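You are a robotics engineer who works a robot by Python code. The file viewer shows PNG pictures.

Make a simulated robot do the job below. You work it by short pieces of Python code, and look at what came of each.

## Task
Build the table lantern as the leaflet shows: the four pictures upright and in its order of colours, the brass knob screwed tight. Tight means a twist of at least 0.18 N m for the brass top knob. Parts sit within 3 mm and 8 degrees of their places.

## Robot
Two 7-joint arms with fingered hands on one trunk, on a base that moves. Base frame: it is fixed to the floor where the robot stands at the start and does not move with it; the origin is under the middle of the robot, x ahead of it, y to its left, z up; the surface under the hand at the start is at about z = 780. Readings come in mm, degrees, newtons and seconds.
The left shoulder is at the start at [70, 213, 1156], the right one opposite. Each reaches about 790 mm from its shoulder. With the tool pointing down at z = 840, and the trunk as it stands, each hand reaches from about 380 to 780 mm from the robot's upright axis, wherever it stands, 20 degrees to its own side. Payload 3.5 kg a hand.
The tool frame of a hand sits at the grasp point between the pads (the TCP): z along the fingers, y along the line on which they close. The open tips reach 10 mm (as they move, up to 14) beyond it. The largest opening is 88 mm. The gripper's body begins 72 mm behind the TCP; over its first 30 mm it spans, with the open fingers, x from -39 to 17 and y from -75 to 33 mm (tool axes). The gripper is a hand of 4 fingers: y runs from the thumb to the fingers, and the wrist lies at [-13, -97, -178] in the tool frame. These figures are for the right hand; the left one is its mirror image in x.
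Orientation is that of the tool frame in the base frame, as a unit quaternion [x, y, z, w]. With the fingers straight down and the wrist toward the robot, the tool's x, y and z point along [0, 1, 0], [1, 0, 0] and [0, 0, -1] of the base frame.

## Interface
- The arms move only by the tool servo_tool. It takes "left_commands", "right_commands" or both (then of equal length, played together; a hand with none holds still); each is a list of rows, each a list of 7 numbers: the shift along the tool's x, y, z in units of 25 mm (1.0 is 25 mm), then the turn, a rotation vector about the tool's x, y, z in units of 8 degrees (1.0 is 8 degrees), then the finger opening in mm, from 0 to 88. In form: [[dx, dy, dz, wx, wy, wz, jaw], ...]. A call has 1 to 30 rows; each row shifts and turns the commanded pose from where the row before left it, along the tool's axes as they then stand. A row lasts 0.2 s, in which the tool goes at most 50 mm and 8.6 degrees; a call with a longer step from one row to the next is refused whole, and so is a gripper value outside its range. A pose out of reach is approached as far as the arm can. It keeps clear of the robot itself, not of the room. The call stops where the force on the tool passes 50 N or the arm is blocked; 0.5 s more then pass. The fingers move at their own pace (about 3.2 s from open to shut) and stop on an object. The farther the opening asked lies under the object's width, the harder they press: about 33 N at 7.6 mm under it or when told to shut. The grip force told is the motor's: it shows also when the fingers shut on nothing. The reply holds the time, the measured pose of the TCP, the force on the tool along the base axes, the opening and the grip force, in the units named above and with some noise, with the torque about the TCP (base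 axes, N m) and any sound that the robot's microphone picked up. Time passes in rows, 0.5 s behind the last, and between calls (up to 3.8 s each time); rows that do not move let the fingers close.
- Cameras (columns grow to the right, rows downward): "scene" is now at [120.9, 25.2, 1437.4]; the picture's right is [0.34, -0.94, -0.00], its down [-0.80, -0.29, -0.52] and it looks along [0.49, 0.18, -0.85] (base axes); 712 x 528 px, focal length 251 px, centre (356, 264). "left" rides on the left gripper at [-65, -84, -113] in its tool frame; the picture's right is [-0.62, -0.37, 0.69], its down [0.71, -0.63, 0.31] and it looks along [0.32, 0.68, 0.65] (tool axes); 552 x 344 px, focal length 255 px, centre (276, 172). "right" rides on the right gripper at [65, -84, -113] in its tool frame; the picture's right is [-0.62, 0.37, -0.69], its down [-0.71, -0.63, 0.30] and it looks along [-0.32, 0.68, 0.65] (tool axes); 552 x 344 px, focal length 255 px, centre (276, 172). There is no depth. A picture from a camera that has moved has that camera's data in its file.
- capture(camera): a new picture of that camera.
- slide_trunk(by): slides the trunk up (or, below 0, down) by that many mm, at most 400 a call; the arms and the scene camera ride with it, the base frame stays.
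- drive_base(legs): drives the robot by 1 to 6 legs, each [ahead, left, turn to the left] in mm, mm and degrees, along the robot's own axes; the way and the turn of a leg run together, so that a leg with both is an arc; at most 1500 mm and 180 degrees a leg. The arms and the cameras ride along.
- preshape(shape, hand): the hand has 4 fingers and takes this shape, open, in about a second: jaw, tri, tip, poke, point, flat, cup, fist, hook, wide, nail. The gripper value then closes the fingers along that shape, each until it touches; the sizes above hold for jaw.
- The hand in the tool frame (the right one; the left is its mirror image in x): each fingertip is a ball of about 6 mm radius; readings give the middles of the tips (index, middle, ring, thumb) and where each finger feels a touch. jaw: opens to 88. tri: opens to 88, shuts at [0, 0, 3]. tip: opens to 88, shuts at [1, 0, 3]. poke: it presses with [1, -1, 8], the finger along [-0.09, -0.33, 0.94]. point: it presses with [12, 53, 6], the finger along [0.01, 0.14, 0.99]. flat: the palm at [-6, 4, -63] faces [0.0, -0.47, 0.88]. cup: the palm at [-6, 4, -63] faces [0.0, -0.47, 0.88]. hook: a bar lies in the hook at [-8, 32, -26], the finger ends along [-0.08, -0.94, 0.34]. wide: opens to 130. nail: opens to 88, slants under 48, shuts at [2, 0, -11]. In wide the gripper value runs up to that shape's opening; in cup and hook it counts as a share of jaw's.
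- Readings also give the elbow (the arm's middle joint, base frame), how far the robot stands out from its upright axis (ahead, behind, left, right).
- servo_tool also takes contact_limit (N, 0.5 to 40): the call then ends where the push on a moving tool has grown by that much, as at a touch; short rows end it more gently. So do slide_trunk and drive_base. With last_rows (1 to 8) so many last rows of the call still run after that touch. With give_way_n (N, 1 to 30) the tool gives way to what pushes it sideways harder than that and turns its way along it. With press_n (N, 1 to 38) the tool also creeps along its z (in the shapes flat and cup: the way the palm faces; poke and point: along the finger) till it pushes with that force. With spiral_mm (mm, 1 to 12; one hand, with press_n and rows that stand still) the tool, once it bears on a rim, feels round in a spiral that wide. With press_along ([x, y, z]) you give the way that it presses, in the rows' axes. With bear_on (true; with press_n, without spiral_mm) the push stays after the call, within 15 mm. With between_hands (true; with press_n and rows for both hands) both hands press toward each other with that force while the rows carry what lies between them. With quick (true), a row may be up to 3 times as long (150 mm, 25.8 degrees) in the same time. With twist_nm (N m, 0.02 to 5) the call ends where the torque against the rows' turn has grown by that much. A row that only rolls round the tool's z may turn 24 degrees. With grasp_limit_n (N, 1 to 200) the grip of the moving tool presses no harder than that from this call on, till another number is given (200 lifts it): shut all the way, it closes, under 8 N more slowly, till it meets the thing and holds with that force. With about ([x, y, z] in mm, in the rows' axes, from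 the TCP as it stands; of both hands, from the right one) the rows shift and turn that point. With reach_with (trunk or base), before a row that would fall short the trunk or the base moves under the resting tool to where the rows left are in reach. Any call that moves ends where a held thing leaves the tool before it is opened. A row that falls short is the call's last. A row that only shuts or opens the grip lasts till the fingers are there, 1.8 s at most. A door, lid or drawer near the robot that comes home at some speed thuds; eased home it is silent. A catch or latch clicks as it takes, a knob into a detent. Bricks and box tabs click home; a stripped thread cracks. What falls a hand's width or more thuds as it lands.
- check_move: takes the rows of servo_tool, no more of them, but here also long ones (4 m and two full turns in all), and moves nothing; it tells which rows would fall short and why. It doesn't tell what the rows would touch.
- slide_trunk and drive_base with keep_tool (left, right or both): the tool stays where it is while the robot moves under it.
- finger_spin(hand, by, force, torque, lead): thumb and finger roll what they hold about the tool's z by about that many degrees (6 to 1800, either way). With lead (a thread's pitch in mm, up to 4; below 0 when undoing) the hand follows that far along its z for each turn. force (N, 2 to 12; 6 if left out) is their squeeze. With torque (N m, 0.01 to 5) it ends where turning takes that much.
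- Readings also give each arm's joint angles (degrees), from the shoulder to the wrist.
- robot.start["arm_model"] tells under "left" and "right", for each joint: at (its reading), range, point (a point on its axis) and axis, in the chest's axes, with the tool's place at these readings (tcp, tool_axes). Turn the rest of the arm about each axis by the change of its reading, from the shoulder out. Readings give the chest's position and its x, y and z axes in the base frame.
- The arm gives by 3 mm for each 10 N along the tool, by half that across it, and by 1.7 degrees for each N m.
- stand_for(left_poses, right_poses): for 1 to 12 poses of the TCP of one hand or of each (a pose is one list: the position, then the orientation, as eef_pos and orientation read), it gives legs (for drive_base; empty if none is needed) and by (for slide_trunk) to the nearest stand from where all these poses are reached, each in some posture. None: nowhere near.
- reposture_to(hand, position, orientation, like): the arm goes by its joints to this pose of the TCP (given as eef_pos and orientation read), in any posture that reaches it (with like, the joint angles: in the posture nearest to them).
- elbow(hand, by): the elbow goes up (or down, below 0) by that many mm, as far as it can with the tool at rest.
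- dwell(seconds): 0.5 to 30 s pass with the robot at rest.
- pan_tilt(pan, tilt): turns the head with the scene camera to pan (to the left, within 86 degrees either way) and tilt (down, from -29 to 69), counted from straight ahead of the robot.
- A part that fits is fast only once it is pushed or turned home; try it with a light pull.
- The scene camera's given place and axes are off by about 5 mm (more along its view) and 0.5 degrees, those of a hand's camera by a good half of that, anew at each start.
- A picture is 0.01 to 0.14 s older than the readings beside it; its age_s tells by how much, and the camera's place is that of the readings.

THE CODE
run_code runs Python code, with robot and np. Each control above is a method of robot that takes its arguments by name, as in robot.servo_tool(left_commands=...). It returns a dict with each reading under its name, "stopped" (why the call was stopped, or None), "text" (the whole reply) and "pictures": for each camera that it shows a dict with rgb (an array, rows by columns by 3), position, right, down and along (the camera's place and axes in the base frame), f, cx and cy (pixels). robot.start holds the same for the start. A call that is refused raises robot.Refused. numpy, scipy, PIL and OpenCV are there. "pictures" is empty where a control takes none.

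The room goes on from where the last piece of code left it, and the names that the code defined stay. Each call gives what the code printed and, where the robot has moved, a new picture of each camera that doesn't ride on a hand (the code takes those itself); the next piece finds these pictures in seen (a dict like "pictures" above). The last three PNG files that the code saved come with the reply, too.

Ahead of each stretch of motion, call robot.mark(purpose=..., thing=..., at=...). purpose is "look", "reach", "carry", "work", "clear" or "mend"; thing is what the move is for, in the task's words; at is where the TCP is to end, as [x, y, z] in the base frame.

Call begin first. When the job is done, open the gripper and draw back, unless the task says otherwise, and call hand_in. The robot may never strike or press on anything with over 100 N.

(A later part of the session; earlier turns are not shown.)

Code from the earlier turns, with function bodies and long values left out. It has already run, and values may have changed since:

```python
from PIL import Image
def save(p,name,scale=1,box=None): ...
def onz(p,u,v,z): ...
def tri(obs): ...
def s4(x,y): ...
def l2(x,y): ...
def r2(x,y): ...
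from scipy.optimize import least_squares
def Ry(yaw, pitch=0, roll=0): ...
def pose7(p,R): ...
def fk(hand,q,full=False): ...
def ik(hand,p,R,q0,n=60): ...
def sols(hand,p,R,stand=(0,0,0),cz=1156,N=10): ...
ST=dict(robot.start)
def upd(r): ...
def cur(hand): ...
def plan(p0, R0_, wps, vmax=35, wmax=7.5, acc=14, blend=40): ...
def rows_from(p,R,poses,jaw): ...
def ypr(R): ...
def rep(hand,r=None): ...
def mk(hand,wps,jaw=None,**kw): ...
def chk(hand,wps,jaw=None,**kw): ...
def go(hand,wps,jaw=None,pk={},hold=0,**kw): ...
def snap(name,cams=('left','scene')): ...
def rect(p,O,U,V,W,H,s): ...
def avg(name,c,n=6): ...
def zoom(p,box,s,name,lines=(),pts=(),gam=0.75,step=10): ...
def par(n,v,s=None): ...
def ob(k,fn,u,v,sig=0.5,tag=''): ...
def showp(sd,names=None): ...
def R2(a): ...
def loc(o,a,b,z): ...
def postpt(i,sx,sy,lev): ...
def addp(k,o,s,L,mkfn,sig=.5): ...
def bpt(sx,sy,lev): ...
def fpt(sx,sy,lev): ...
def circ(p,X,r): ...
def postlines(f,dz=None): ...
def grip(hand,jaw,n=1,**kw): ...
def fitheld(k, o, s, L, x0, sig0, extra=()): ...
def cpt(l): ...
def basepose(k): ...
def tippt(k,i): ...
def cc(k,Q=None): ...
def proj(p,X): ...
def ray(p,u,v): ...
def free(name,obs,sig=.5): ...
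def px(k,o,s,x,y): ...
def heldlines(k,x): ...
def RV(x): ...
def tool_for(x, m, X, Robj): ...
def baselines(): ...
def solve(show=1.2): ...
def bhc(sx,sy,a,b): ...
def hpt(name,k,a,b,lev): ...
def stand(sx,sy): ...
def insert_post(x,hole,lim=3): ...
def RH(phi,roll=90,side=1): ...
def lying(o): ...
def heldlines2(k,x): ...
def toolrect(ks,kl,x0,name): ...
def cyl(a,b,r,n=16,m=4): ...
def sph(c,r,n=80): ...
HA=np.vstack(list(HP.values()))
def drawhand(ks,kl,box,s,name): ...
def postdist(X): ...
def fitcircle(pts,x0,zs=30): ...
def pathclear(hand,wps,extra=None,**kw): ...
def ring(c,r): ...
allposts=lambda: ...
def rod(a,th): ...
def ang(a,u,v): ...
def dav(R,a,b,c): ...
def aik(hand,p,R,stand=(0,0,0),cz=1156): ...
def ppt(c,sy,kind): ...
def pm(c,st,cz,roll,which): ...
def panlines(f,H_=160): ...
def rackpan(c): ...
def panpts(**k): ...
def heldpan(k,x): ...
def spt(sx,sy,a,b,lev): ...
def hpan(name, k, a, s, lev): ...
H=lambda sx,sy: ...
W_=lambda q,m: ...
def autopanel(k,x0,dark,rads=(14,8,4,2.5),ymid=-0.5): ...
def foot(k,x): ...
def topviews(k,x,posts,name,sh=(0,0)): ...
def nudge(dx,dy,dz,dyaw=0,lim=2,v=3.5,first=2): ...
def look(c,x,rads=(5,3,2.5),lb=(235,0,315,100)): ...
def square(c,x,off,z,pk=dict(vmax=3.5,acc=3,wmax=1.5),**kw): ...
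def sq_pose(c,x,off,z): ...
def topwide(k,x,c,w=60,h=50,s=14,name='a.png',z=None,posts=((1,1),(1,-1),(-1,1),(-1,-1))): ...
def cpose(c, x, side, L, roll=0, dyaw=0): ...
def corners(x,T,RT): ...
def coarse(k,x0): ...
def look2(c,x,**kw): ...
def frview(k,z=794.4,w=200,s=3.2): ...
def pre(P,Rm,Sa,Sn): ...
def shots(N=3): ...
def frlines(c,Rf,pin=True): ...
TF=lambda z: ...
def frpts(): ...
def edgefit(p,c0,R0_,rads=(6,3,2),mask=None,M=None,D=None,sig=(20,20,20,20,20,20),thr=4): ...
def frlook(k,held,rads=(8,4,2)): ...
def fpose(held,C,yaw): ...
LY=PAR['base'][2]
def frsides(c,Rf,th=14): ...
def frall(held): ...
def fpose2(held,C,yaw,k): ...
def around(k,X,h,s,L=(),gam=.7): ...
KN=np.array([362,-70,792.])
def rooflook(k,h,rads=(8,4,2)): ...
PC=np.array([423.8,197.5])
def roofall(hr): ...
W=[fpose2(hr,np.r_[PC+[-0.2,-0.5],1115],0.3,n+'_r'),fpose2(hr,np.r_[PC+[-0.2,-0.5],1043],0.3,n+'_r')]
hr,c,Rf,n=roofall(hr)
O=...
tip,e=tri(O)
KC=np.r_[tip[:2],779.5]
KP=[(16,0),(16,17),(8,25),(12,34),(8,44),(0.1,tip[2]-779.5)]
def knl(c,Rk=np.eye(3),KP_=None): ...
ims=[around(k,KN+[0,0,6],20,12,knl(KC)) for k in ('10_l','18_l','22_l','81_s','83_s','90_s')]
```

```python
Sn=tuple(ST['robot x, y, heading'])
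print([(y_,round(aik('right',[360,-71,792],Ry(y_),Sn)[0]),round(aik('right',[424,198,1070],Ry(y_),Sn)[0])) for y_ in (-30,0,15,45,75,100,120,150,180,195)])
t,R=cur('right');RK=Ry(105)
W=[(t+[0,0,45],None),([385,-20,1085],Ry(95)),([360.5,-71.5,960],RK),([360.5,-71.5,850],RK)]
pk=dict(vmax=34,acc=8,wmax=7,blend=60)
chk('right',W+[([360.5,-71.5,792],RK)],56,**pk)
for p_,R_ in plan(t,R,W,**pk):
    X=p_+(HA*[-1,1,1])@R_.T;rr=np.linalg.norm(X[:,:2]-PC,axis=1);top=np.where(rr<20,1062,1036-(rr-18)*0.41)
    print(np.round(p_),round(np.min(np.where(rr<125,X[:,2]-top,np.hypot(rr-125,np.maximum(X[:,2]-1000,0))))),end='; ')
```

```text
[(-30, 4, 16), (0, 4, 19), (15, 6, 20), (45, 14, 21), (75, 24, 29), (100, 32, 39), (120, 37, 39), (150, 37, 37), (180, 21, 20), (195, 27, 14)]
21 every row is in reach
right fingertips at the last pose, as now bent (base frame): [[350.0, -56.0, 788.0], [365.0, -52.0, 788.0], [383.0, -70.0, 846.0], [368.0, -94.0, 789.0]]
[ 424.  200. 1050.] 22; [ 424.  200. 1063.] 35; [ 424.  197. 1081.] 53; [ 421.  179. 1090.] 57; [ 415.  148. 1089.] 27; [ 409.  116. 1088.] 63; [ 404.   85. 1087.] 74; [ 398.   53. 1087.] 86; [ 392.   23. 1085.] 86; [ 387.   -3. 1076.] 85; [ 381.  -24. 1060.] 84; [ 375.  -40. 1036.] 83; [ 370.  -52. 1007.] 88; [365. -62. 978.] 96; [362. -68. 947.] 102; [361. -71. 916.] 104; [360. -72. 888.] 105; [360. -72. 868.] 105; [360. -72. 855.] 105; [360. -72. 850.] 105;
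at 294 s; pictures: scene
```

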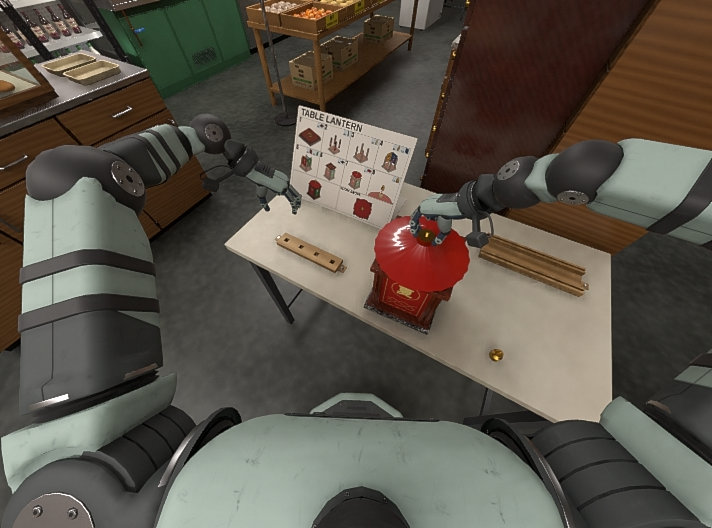

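```python
RK=Ry(120)
W=[(t+[0,0,45],None),([385,-20,1085],Ry(100)),([360.5,-71.5,960],RK),([360.5,-71.5,845],RK)]
robot.mark(purpose='clear',thing='roof',at=(t+[0,0,45]).tolist())
grip('right',56,1)
kst=shots(5)
robot.mark(purpose='reach',thing='brass knob',at=[360.5,-71.5,793])
r=go('right',W,56,pk=pk);print(ST['right_fingertips'])
n=shots(5)
KC=np.array([360.5,-71.5,781]);KP=[(14.5,0),(14.5,15.5),(10,29),(0.1,42)]
Image.fromarray(np.hstack([around(n+'_r',KC+[0,0,20],50,7,l) for l in (knl(KC),[])])).save('a.png')
zoom(cc(kst+'_r'),(225,180,305,255),10,'b.png',[ring([423.8,198.2,1060],3.2)])
Image.fromarray(np.hstack([np.array(zoom(cc(n+'_s'),(355,195,495,345),6,None,l,gam=.7)) for l in (frlines(np.r_[PC,990.3],RV([0,0,LY]))[::9],[])])).save('c.png')
```

```text
t=295.7 right p=[ 424.5  199.8 1045.5] yaw,tiltx,tilty=[74.93, -1.84, 0.94] F=[0.6, -0.1, 0.4] M=[0.0, -0.01, 0.01] w=56.3 g=0.1 stopped=None
   > left_mean force: [0.35, -0.02, 0.02]
   > right_mean force: [-0.12, 0.19, -0.42]
   > right joints allow a turn about the tool's z of: [150.0, -160.0]
   tips [[7.1, 32.5, 3.7], [-7.1, 33.6, 3.5], [-21.2, -6.5, -46.7], [-0.5, -34.9, 3.0]]
pictures 99
t=302.0 right p=[359.  -71.2 842.7] yaw,tiltx,tilty=[120.13, -0.17, 0.19] F=[-0.6, 0.8, 0.3] M=[0.06, 0.0, -0.02] w=56.2 g=0.0 stopped=None
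   > right joints allow a turn about the tool's z of: [90.0, -80.0]
[[7.1, 32.5, 3.7], [-7.1, 33.6, 3.5], [-21.2, -6.5, -46.7], [-0.5, -34.9, 3.0]]
pictures 100
100_r (179, 180, 279, 280) 7
100_r (179, 180, 279, 280) 7
at 302 s; pictures: scene, a.png, b.png, c.png
```

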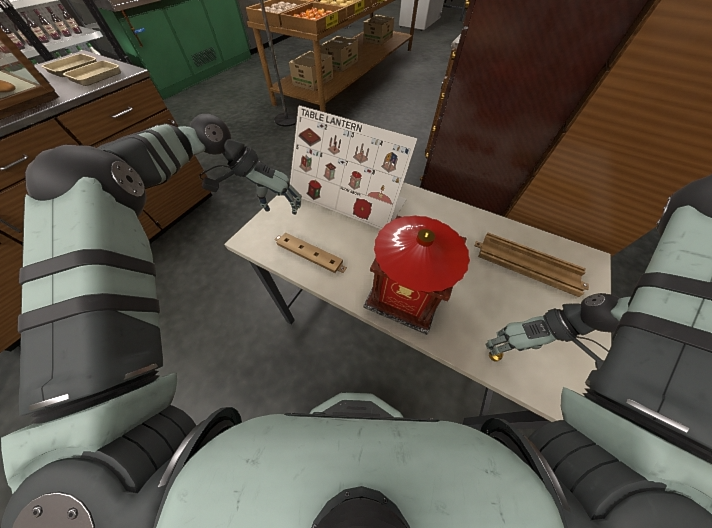

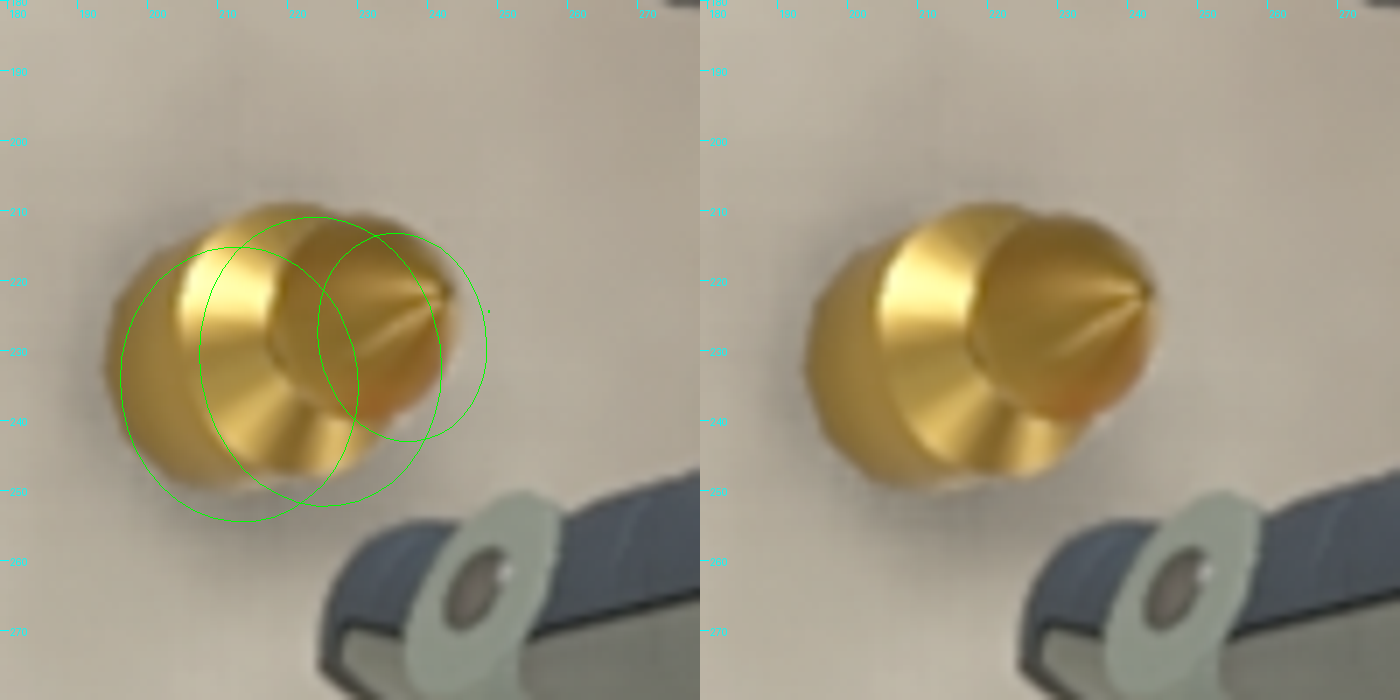

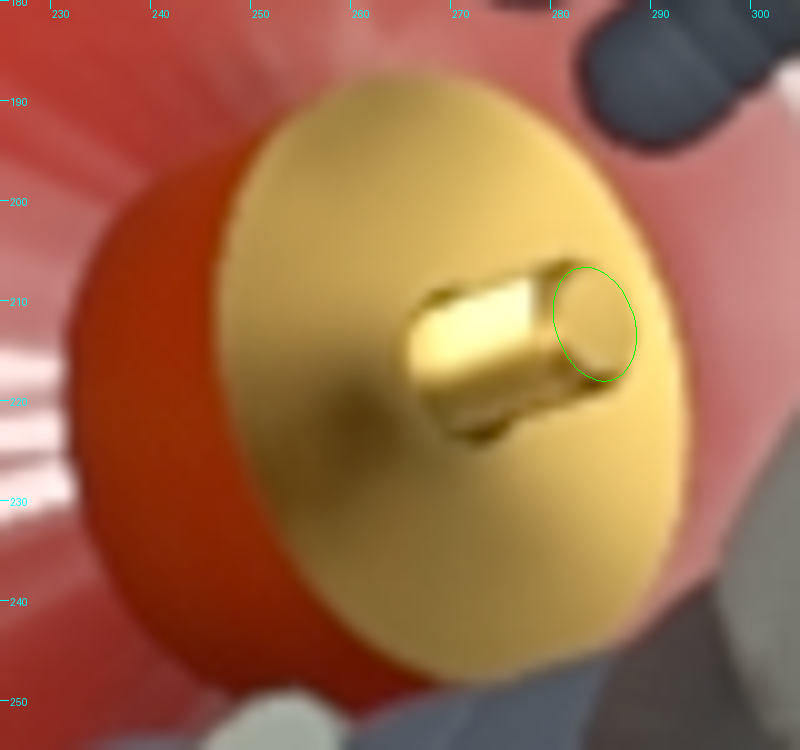

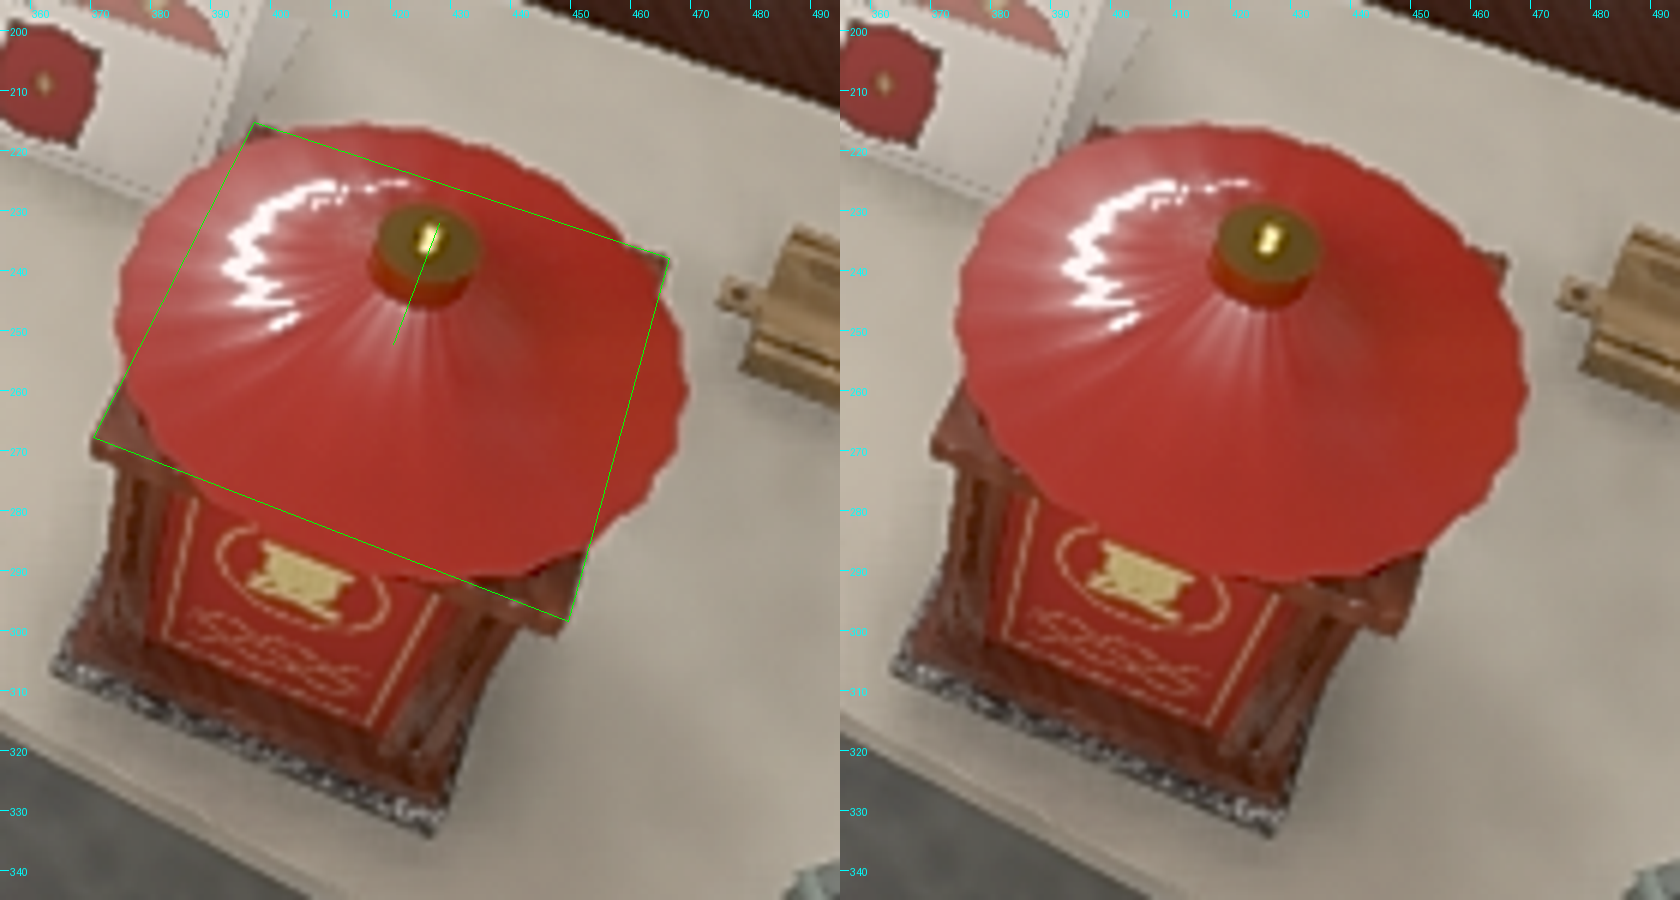

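```python
k=n+'_r';o=(179,180);s=7
B0=[(105,362),(112,315),(135,275),(170,247),(118,420),(150,462),(200,487)]
B1=[(178,330),(188,275),(225,228),(285,203),(190,400),(225,447),(270,472),(330,472),(370,440)]
p=cc(k)
def f(v):
    x_,y_,z0,r_,h_,ht=v
    e=[np.linalg.norm(onz(p,o[0]+a/s,o[1]+b/s,z0)[:2]-v[:2])-r_ for a,b in B0]+[np.linalg.norm(onz(p,o[0]+a/s,o[1]+b/s,z0+h_)[:2]-v[:2])-r_ for a,b in B1]
    return np.r_[np.array(e)/.3,(onz(p,o[0]+445/s,o[1]+296/s,z0+ht)[:2]-v[:2])/.3,(z0-780)/1,(np.array([x_,y_,z0+ht])-tip)/2.5]
rr=least_squares(f,[360,-70,780,14,15,42]);print(rr.x,np.round(rr.fun,1))
KC=rr.x[:3];KP=[(rr.x[3],0),(rr.x[3],rr.x[4]),(9.6,27),(0.1,rr.x[5])]
Image.fromarray(np.hstack([around(n+'_r',KC+[0,0,20],50,7,l) for l in (knl(KC),)])).save('a.png')
```

```text
[357.6 -72.5 780.1  13.6  14.2  39.1] [ 0.2  0.2 -0.3 -0.6  0.2 -0.3 -0.7 -0.5  0.2 -0.2  1.2  0.3  0.1  0.1  0.7 -0.8  0.8 -0.3  0.1 -0.7 -1.4 -1.2]
100_r (176, 177, 276, 277) 7
at 302 s; pictures: a.png
```

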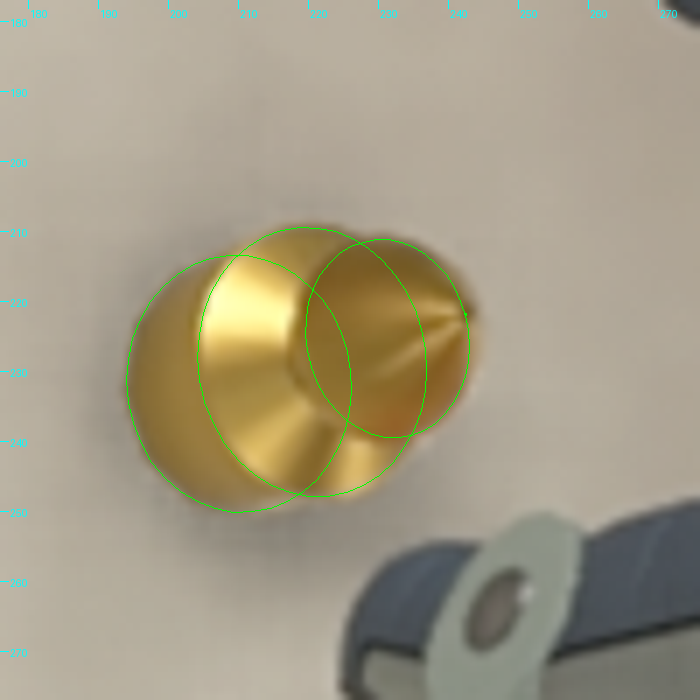

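```python
T=np.r_[KC[:2],791.5]+RK@[0,0.8,0]
r=go('right',[(T+[0,0,30],RK),(T,RK)],46,pk=dict(vmax=11,acc=4,blend=10));print(ST['right_fingertips'])
n=shots(4);k0=n+'_r';t,R=cc(k0)['tcp'];print([t+R@np.array(ST['right_fingertips'][i]) for i in (0,1,3)])
Image.fromarray(np.hstack([around(n+'_r',KC+[0,0,20],55,7,l) for l in (knl(KC),[])])).save('a.png')
```

```text
t=303.8 right p=[360.  -72.6 794.3] yaw,tiltx,tilty=[120.13, -0.03, 0.11] F=[-0.3, -0.1, -0.6] M=[0.0, -0.03, 0.02] w=45.9 g=0.1 stopped=None
   > right joints allow a turn about the tool's z of: [120.0, -80.0]
[[6.8, 28.4, 2.5], [-8.1, 29.6, 2.7], [-20.5, -6.1, -46.3], [0.4, -30.3, 3.2]]
pictures 101
[array([339.9, -51.4, 791.9]), array([352.1, -42.9, 791.7]), array([374.9, -99. , 791. ])]
101_r (219, 155, 329, 265) 7
101_r (219, 155, 329, 265) 7
at 304 s; pictures: scene, a.png
```

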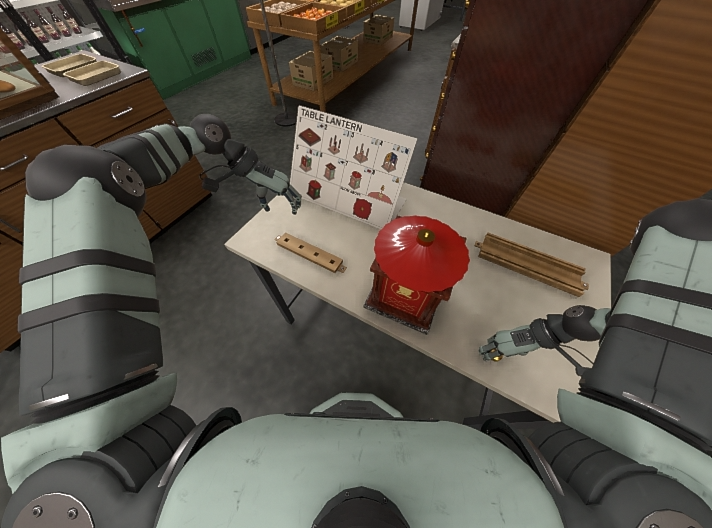

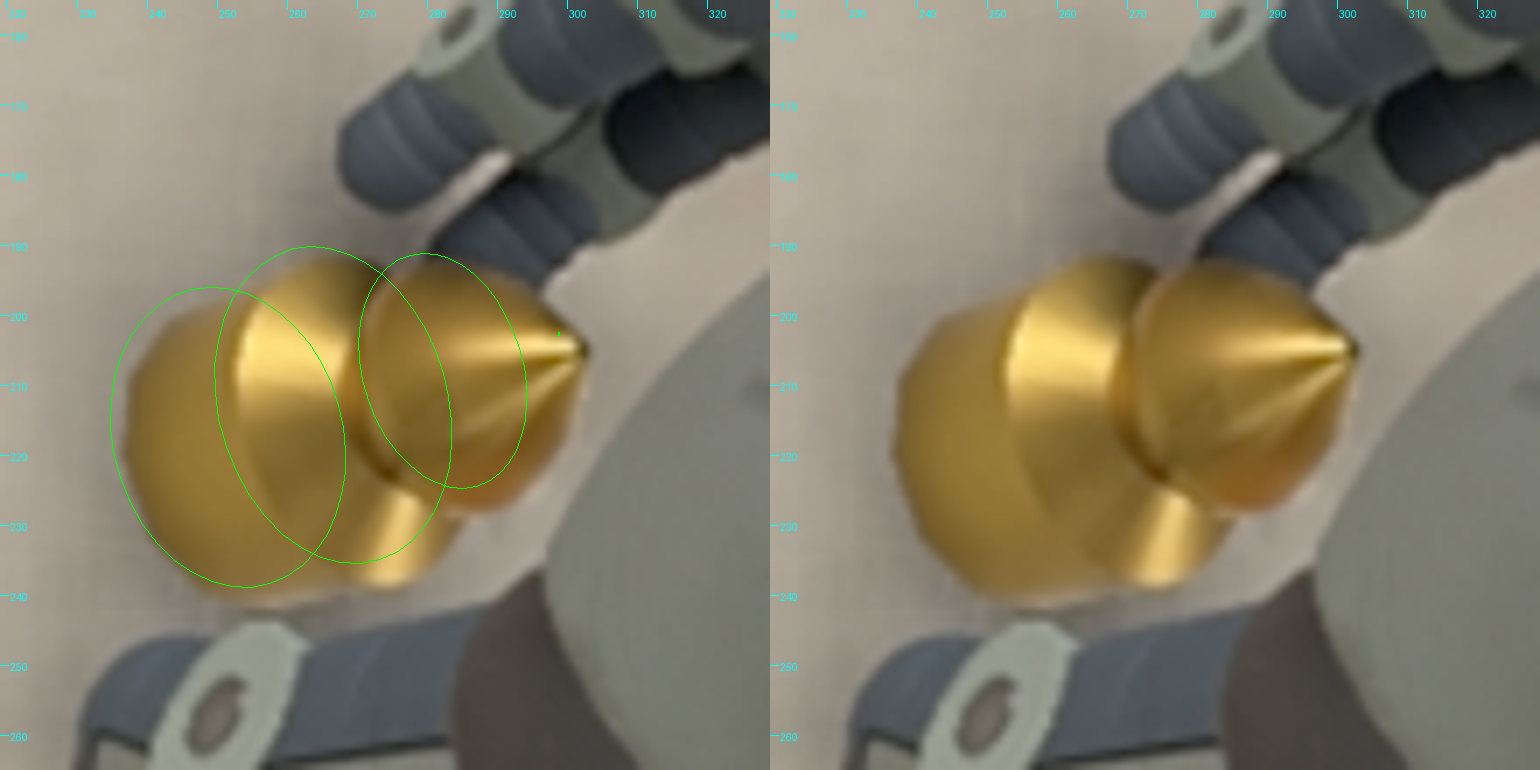

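```python
D1=('100_r',(179,180),7,B0,B1,(445,296))
D2=('101_r',(219,155),7,[(124,445),(130,380),(165,322),(133,510),(165,560),(212,597)],[(236,370),(250,305),(290,265),(335,254),(243,450),(272,520),(325,572),(385,589),(435,567)],(583,350))
def f(v):
    r_,h_,ht=v[6:];E=[]
    for (k,o,s,B0_,B1_,T_),c in ((D1,v[:3]),(D2,v[3:6])):
        p=cc(k);g=lambda a,b,z:onz(p,o[0]+a/s,o[1]+b/s,c[2]+z)[:2]-c[:2]
        E+=[(np.linalg.norm(g(a,b,0))-r_)/.3 for a,b in B0_]+[(np.linalg.norm(g(a,b,h_))-r_)/.3 for a,b in B1_]+list(g(*T_,ht)/.3)
    return np.r_[E,(v[:3]-v[3:6])/1.0,(v[2]-780.3)/1,(v[5]-780.3)/1]
rr=least_squares(f,[358,-72,780,358,-72,780,14,14,40]);print(rr.x,np.round(rr.fun,1))
KC2=rr.x[3:6];KP=[(rr.x[6],0),(rr.x[6],rr.x[7]),(0.1,rr.x[8])]
t,R=cc('101_r')['tcp'];print('knob base in tool',R.T@(KC2-t))
```

```text
[357.6 -72.4 779.9 359.3 -73.1 781.8  13.8  14.8  39.3] [-0.3 -0.3 -0.9 -1.2 -0.3 -0.8 -1.3 -0.   0.4 -0.5  0.1  0.8  0.3 -0.1 -0.1 -2.2  0.8 -0.9 -0.5  0.   0.3  1.4  0.5  0.1 -0.7  1.2  1.   1.1 -0.9
 -0.   0.4  1.3  1.5 -0.2  0.6 -1.7  0.7 -1.8 -0.4  1.5]
knob base in tool [ 0.9 -0.1 12.5]
at 304 s; pictures: none, as the robot has not moved
```

```python
t,R=cur('right')
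r=go('right',[(t+R@[0.6,0.4,1.0],None)],0,pk=dict(vmax=3,acc=3),hold=8,grasp_limit_n=9);print(ST['right_fingertips'])
n=shots(4)
zoom(cc(n+'_r'),(219,155,329,265),8,'a.png')
```

```text
t=306.0 right p=[360.6 -71.8 790.9] yaw,tiltx,tilty=[120.27, -0.14, 0.08] F=[-0.9, 0.4, 0.2] M=[-0.01, 0.01, 0.03] w=21.0 g=8.8 stopped=None
   > left_mean force: [0.14, -0.02, -0.11]
   > right_mean force: [0.19, 0.08, -0.03]
   > right_touch: [[6.8, 13.2, 3.4], [-5.1, 13.6, 3.0], -, [0.9, -12.1, 2.1]]
   > right joints allow a turn about the tool's z of: [120.0, -80.0]
[[6.5, 17.0, 2.4], [-7.6, 16.3, 2.6], [-21.0, -6.3, -51.7], [-0.2, -17.5, 2.2]]
pictures 102
at 306 s; pictures: scene, a.png
```

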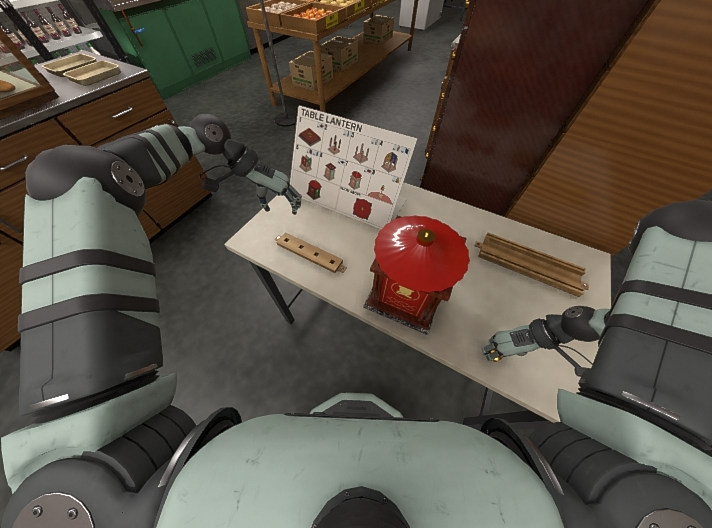

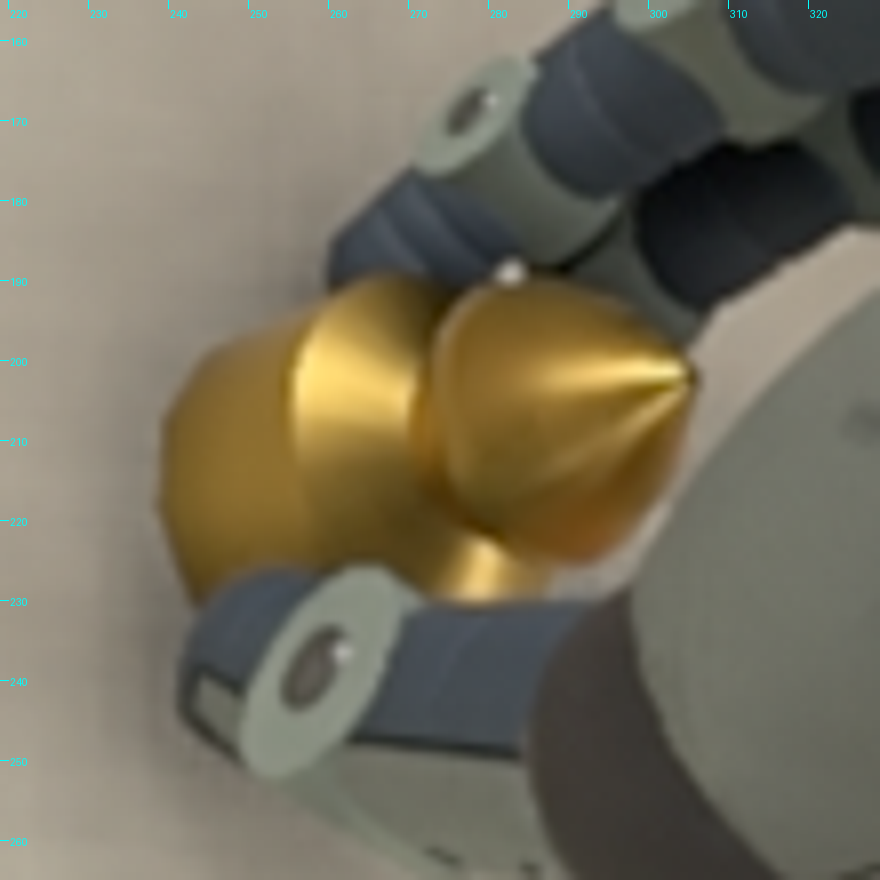

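```python
SC=np.array([423.8,198.0,1060.0])
t,R=cur('right')
W=[(t+[0,0,60],None),([375,-30,1100],Ry(155)),(SC+[0,0,48],Ry(190)),(SC+[0,0,22],Ry(190))]
pk=dict(vmax=30,acc=6,wmax=7,blend=70)
chk('right',W+[(SC+[0,0,5],Ry(190))],0,**pk)
def roofclear(hand,W,**pk):
    o=[]
    for p_,R_ in plan(*cur(hand),W,**pk):
        X=p_+(HA*([-1,1,1] if hand=='right' else 1))@R_.T;rr=np.linalg.norm(X[:,:2]-PC,axis=1);top=np.where(rr<20,1062,1036-(rr-18)*0.41)
        o.append(round(np.min(np.where(rr<125,X[:,2]-top,np.hypot(rr-125,np.maximum(X[:,2]-1000,0))))))
    print(o);return min(o)
if roofclear('right',W,**pk)>12:
    robot.mark(purpose='carry',thing='brass knob',at=[423.8,198,1069])
    r=go('right',W,pk=pk);print(ST['right_fingertips'])
    n=shots(4)
    L=[ring(SC,3.2),ring(SC-[0,0,11.5],18)]
    Image.fromarray(np.hstack([np.array(zoom(cc(n+'_r'),(199,165,319,275),7,None,l)) for l in (L,[])])).save('a.png')
    Image.fromarray(np.hstack([np.array(zoom(cc(n+'_s'),(400,195,460,255),12,None,l,gam=.7)) for l in (L,[])])).save('b.png')
```

```text
25 every row is in reach
right fingertips at the last pose, as now bent (base frame): [[406.0, 188.0, 1062.0], [405.0, 202.0, 1062.0], [424.0, 220.0, 1117.0], [439.0, 201.0, 1063.0]]
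[101, 101, 101, 100, 97, 92, 87, 87, 91, 97, 102, 108, 112, 111, 107, 104, 105, 97, 87, 80, 79, 69, 59, 55]
t=311.7 right p=[ 422.1  197.9 1082.9] yaw,tiltx,tilty=[-170.34, 0.34, -0.13] F=[-0.1, -0.1, -0.5] M=[-0.02, 0.0, 0.01] w=20.9 g=9.0 stopped=None
   > right_touch: [[6.9, 13.2, 3.0], [-4.5, 12.5, 2.7], -, [1.1, -13.4, 2.2]]
   > right joints allow a turn about the tool's z of: [230.0, -70.0]
[[7.0, 15.8, 2.7], [-7.6, 16.3, 2.6], [-22.0, -4.4, -55.1], [-0.2, -17.5, 2.2]]
pictures 103
at 312 s; pictures: scene, a.png, b.png
```

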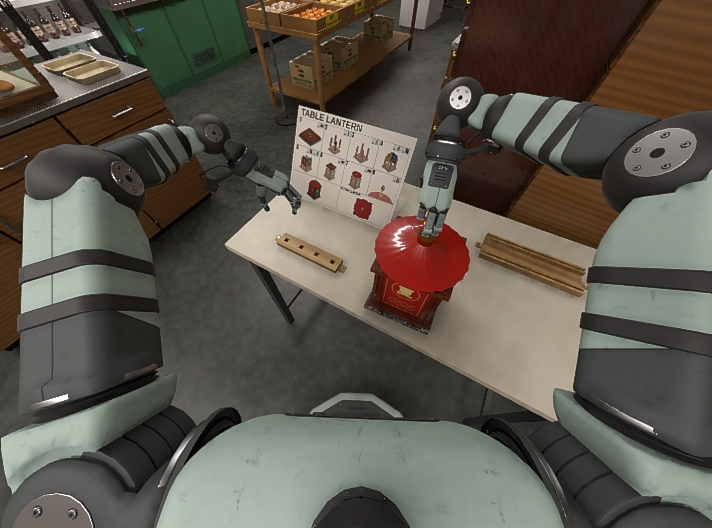

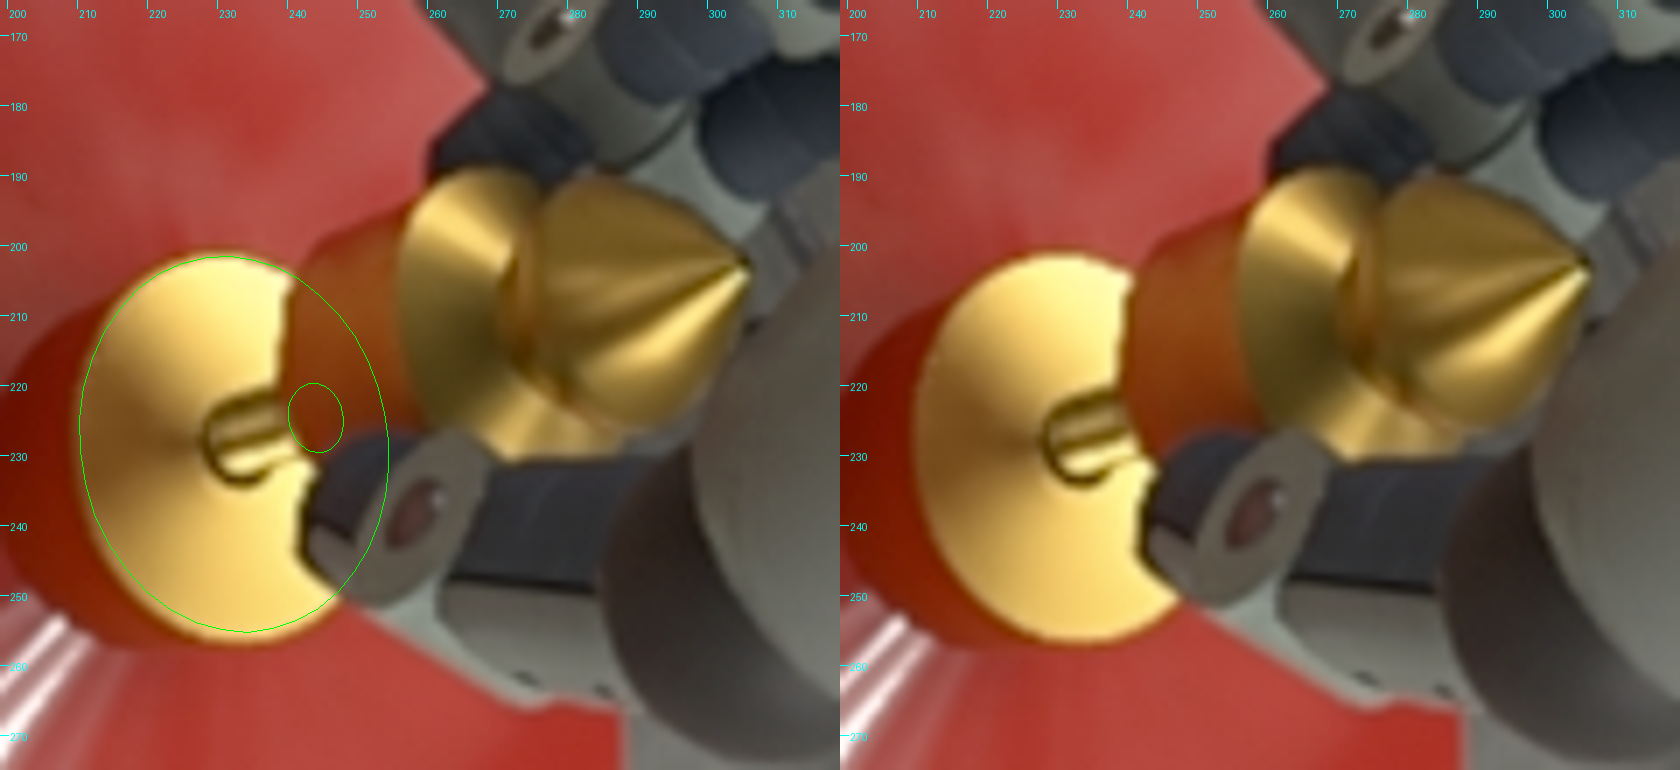

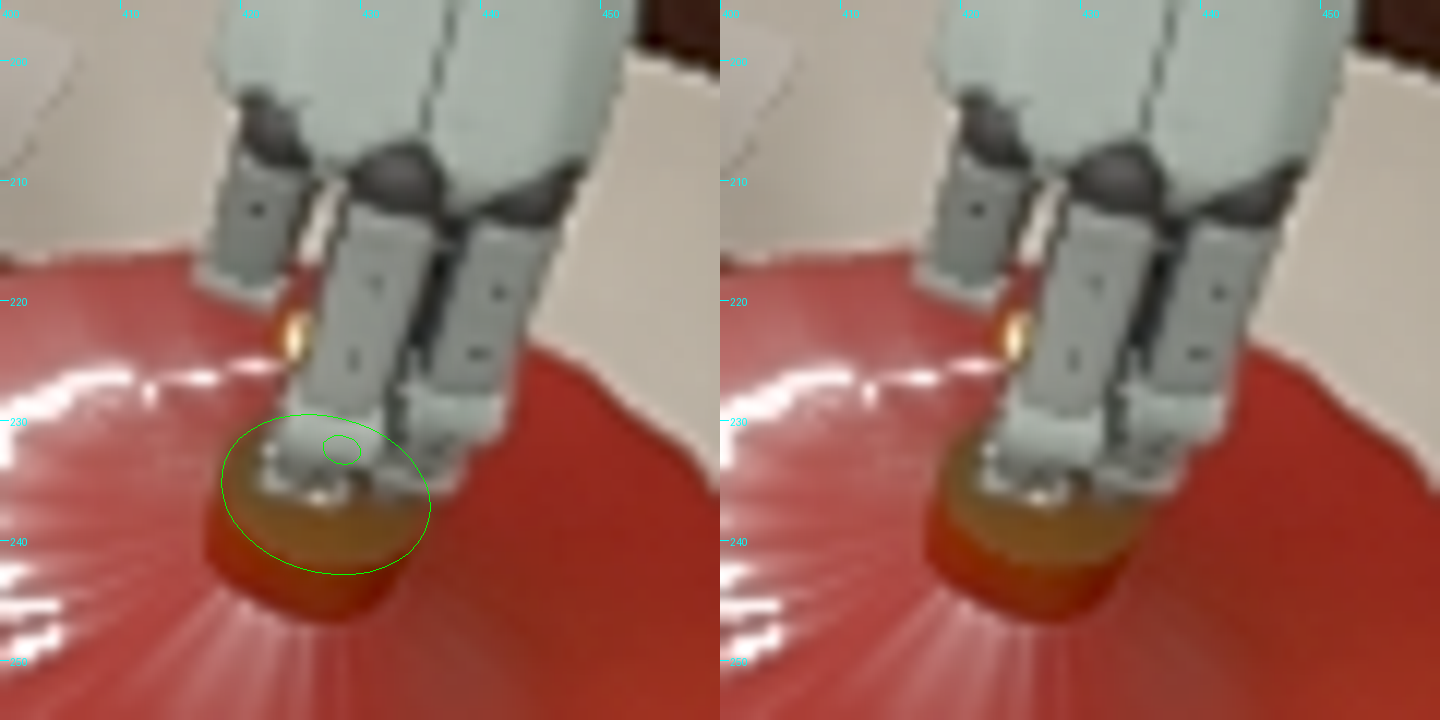

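```python
C99=[px('99_r',(225,180),10,a,b) for a,b in [(215,285),(235,185),(300,105),(405,72),(520,100),(610,180),(670,300),(689,420),(675,530),(560,660),(470,682),(370,645),(290,560),(235,430)]]
C103=[px('103_r',(199,165),7,a,b) for a,b in [(72,420),(85,335),(130,280),(215,252),(285,272),(85,510),(130,590),(185,632),(245,643),(300,628),(335,600)]]
c99=fitcircle(C99,[424,198,1048.5,18],0.3);c103=fitcircle(C103,[424,198,1048.5,18],0.3)
print('stud top 99',[onz(cc('99_r'),225+596/10,180+321/10,z) for z in (1059,1060,1061)],'hole',onz(cc('99_r'),225+468/10,180+365/10,1048.5))
print('hole 103',onz(cc('103_r'),199+238/7,165+441/7,1048.5))
def fitknob(k,o,s,B0_,B1_,T_,x0,sig):
    p=cc(k);t,R=p['tcp'];r_,h_,ht=13.8,14.8,39.3
    def f(v):
        Rk=R@RV([v[3],v[4],0]);c=t+R@v[:3];up=-Rk[:,2]
        def g(a,b,z):
            O_,d=ray(p,o[0]+a/s,o[1]+b/s);q=c+up*z;X=O_+d*((q-O_)@up)/(d@up);return (Rk.T@(X-q))[:2]
        return np.r_[[(np.linalg.norm(g(a,b,0))-r_)/.3 for a,b in B0_],[(np.linalg.norm(g(a,b,h_))-r_)/.3 for a,b in B1_],g(*T_,ht)/.2,(v-x0)/sig]
    rr=least_squares(f,np.array(x0,float));v=rr.x;print('knob in tool',np.round(v,2).tolist(),'res',np.round(rr.fun,1),'\n base',t+R@v[:3],'tilt',np.degrees(-(R@RV([v[3],v[4],0]))[:2,2]));return v
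v0=fitknob('102_r',(219,155),8,[(156,500),(163,425),(205,352),(195,600)],[(289,420),(303,335),(345,285),(392,272),(300,505),(325,560)],(695,375),np.array([0.3,0.4,10.6,0,0]),np.array([.7,.6,.8,.3,.3]))
v=fitknob('103_r',(199,165),7,[(280,375),(286,295),(320,240),(300,450)],[(398,300),(408,225),(445,180),(490,168),(405,370),(428,420)],(747,270),v0,np.array([1,1,.2,3,3]))
```

```text
circle [ 424.4  199.  1048.5   18.3] res [ 0.2  0.3 -0.1 -0.6 -0.1  0.3  0.3  0.1 -0.  -0.6 -0.   0.3  0.2 -0.2  0. ]
circle [ 424.3  197.8 1048.5   18.6] res [-0.4  0.5  0.4 -0.  -0.3 -0.4 -0.1  0.2  0.2  0.1 -0.1  0. ]
stud top 99 [array([ 424.6,  199. , 1059. ]), array([ 423.8,  198.4, 1060. ]), array([ 423. ,  197.7, 1061. ])] hole [ 424.4  198.8 1048.5]
hole 103 [ 424.6  197.7 1048.5]
knob in tool [1.81, 0.44, 9.62, 0.19, -0.0] res [ 1.2  0.2 -0.5  0.1 -0.3  0.8  0.7 -0.2  0.3  0.2 -0.6  0.9  2.2  0.1 -1.2  0.6 -0. ] 
 base [358.8 -72.3 781.3] tilt [0. 0.]
knob in tool [1.79, 0.4, 9.69, -0.37, 0.78] res [ 0.2 -0.1 -0.8  1.9 -1.7  0.7  1.   0.5 -1.  -1.6  0.4 -1.2 -0.  -0.   0.3 -0.2  0.3] 
 base [ 422.1  196.  1073.2] tilt [-0.1  1. ]
at 312 s; pictures: none, as the robot has not moved
```

```python
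def kpose(v,C,yaw,k):
    RT=Ry(yaw)@RV([v[3],v[4],0]).T;T=np.array(C,float)-RT@v[:3];t,R=cc(k)['tcp'];t0,R0_=cur('right');return T+t0-t,R0_@R.T@RT
SC=np.array([424.6,197.6,1059.5])
W=[kpose(v,SC+[0,0,9],189.7,'103_r'),kpose(v,SC+[0,0,-9],189.7,'103_r')]
r=go('right',W,pk=dict(vmax=2.5,acc=2.5,wmax=1,blend=1),contact_limit=2);print(ST['right_fingertips'])
n=shots(4)
L=[ring(SC,3.2),ring(SC-[0,0,11],18)]
Image.fromarray(np.hstack([np.array(zoom(cc(n+'_r'),(199,165,319,275),7,None,l)) for l in ([],L)])).save('a.png')
```

```text
t=314.2 right p=[ 423.1  199.1 1064.9] yaw,tiltx,tilty=[-170.35, 0.19, 0.59] F=[0.8, 0.0, -0.4] M=[0.0, 0.01, 0.0] w=19.2 g=9.6 stopped=stopped in row 10 (right hand): the force on the tool changed by as much as was asked; the commanded pose now lies on the row's line, as far along as the tool got
   > right_touch: [[7.6, 12.3, 3.0], [-5.1, 12.1, 3.1], -, [0.8, -13.8, 3.1]]
   > right joints allow a turn about the tool's z of: [210.0, -60.0]
   > stopped in row 10 (right hand): the force on the tool changed by as much as was asked; the commanded pose now lies on the row's line, as far along as the tool got
[[8.0, 16.3, 2.6], [-6.8, 14.8, 3.3], [-22.0, -4.4, -55.1], [-0.1, -17.0, 3.3]]
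pictures 104
at 314 s; pictures: scene, a.png
```

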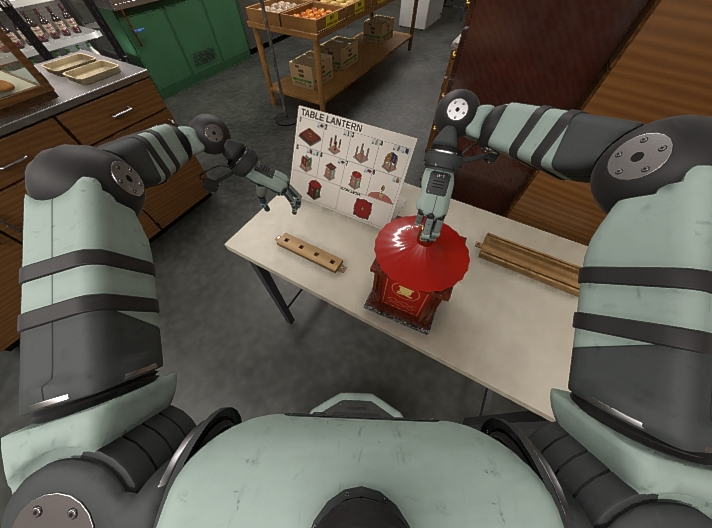

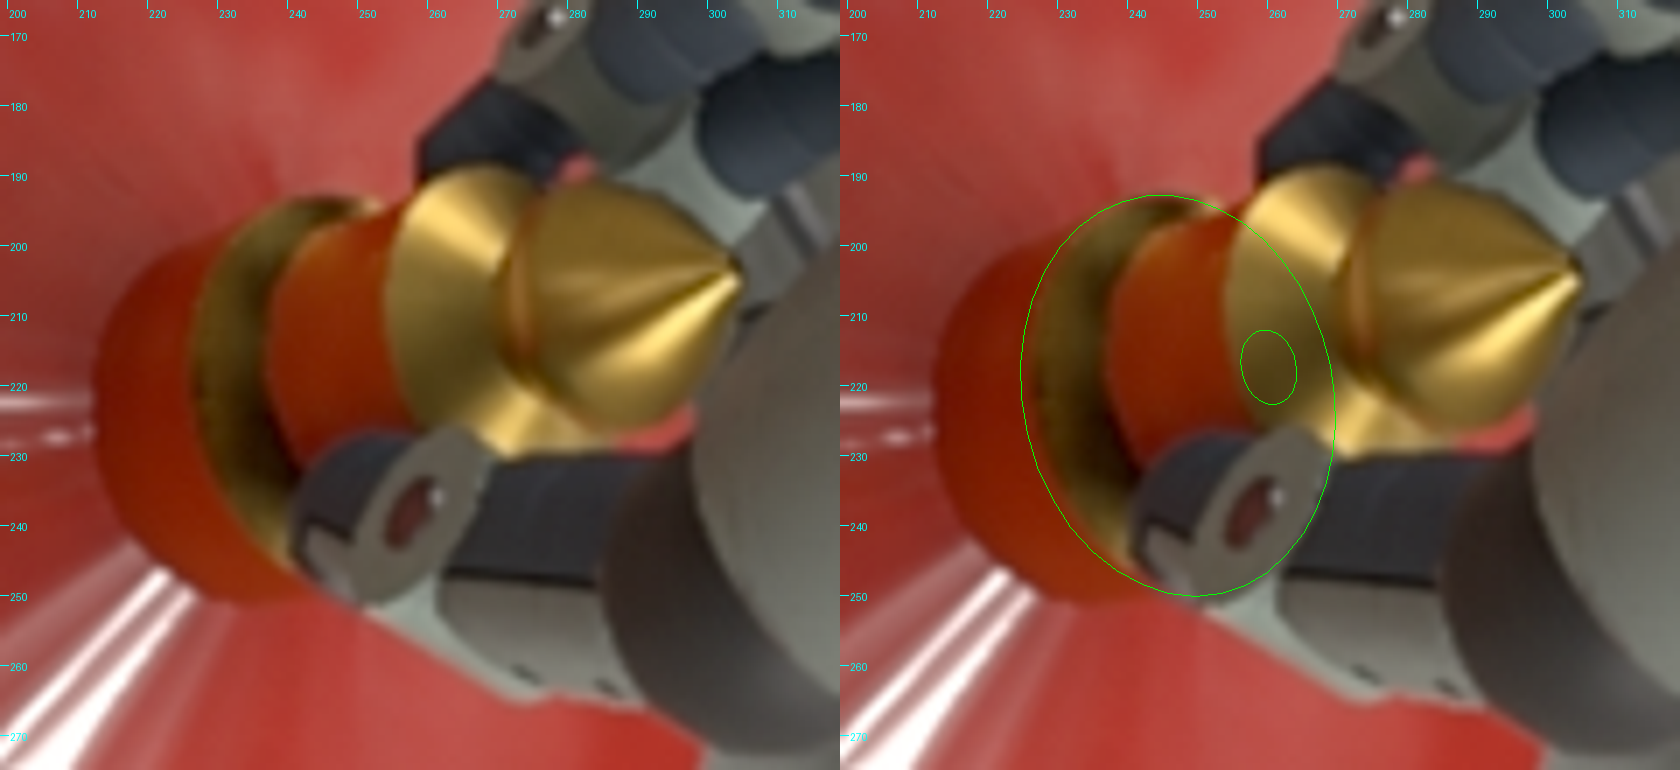

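```python
v1=fitknob('104_r',(199,165),7,[(266,370),(272,295),(308,240),(290,450)],[(384,300),(394,225),(432,180),(480,167),(391,370),(415,420)],(740,274),v,np.array([1,1,.3,3,3]))
robot.mark(purpose='work',thing='brass knob',at=[424,198,1059])
rows=[[0,0,0,0,0,a/8,0] for a in [5,10]+[13]*13+[10,6]]
print(robot.check_move(right_commands=rows)['text'])
r=upd(robot.servo_tool(right_commands=rows,press_n=3,twist_nm=0.15,about=[1.6,-0.1,0]));rep('right',r);print(ST['right_fingertips'])
n=shots(4)
Image.fromarray(np.hstack([np.array(zoom(cc(n+'_r'),(199,165,319,275),7,None,l)) for l in ([],L)])).save('a.png')
Image.fromarray(np.hstack([np.array(zoom(cc(k),(355,195,495,345),6,None,[],gam=.7)) for k in ('100_s',n+'_s')])).save('c.png')
```

```text
knob in tool [2.91, -0.34, 9.77, -0.53, 1.61] res [ 0.4  0.2 -1.4  1.1 -0.8  1.5  1.2  0.4 -0.3 -1.4 -0.5 -0.8  1.1 -0.7  0.3 -0.1  0.3] 
 base [ 424.   196.4 1055.1] tilt [-0.   1.1]
every row is in reach
right fingertips at the last pose, as now bent (base frame): [[441.0, 205.0, 1062.0], [438.0, 190.0, 1062.0], [416.0, 179.0, 1120.0], [408.0, 203.0, 1062.0]]
t=318.1 right p=[ 423.1  197.3 1063.9] yaw,tiltx,tilty=[-10.3, 0.63, 0.68] F=[0.5, 0.4, 2.1] M=[-0.01, 0.05, -0.01] w=21.6 g=8.8 stopped=None
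   > right_touch: [[7.1, 12.0, 2.8], [-6.0, 11.1, 1.6], -, [-0.3, -13.0, 2.7]]
   > right joints allow a turn about the tool's z of: [0.0, -260.0]
[[8.0, 16.3, 2.6], [-7.4, 14.5, 2.1], [-22.0, -4.4, -55.1], [0.3, -16.7, 2.0]]
pictures 105
at 318 s; pictures: scene, a.png, c.png
```

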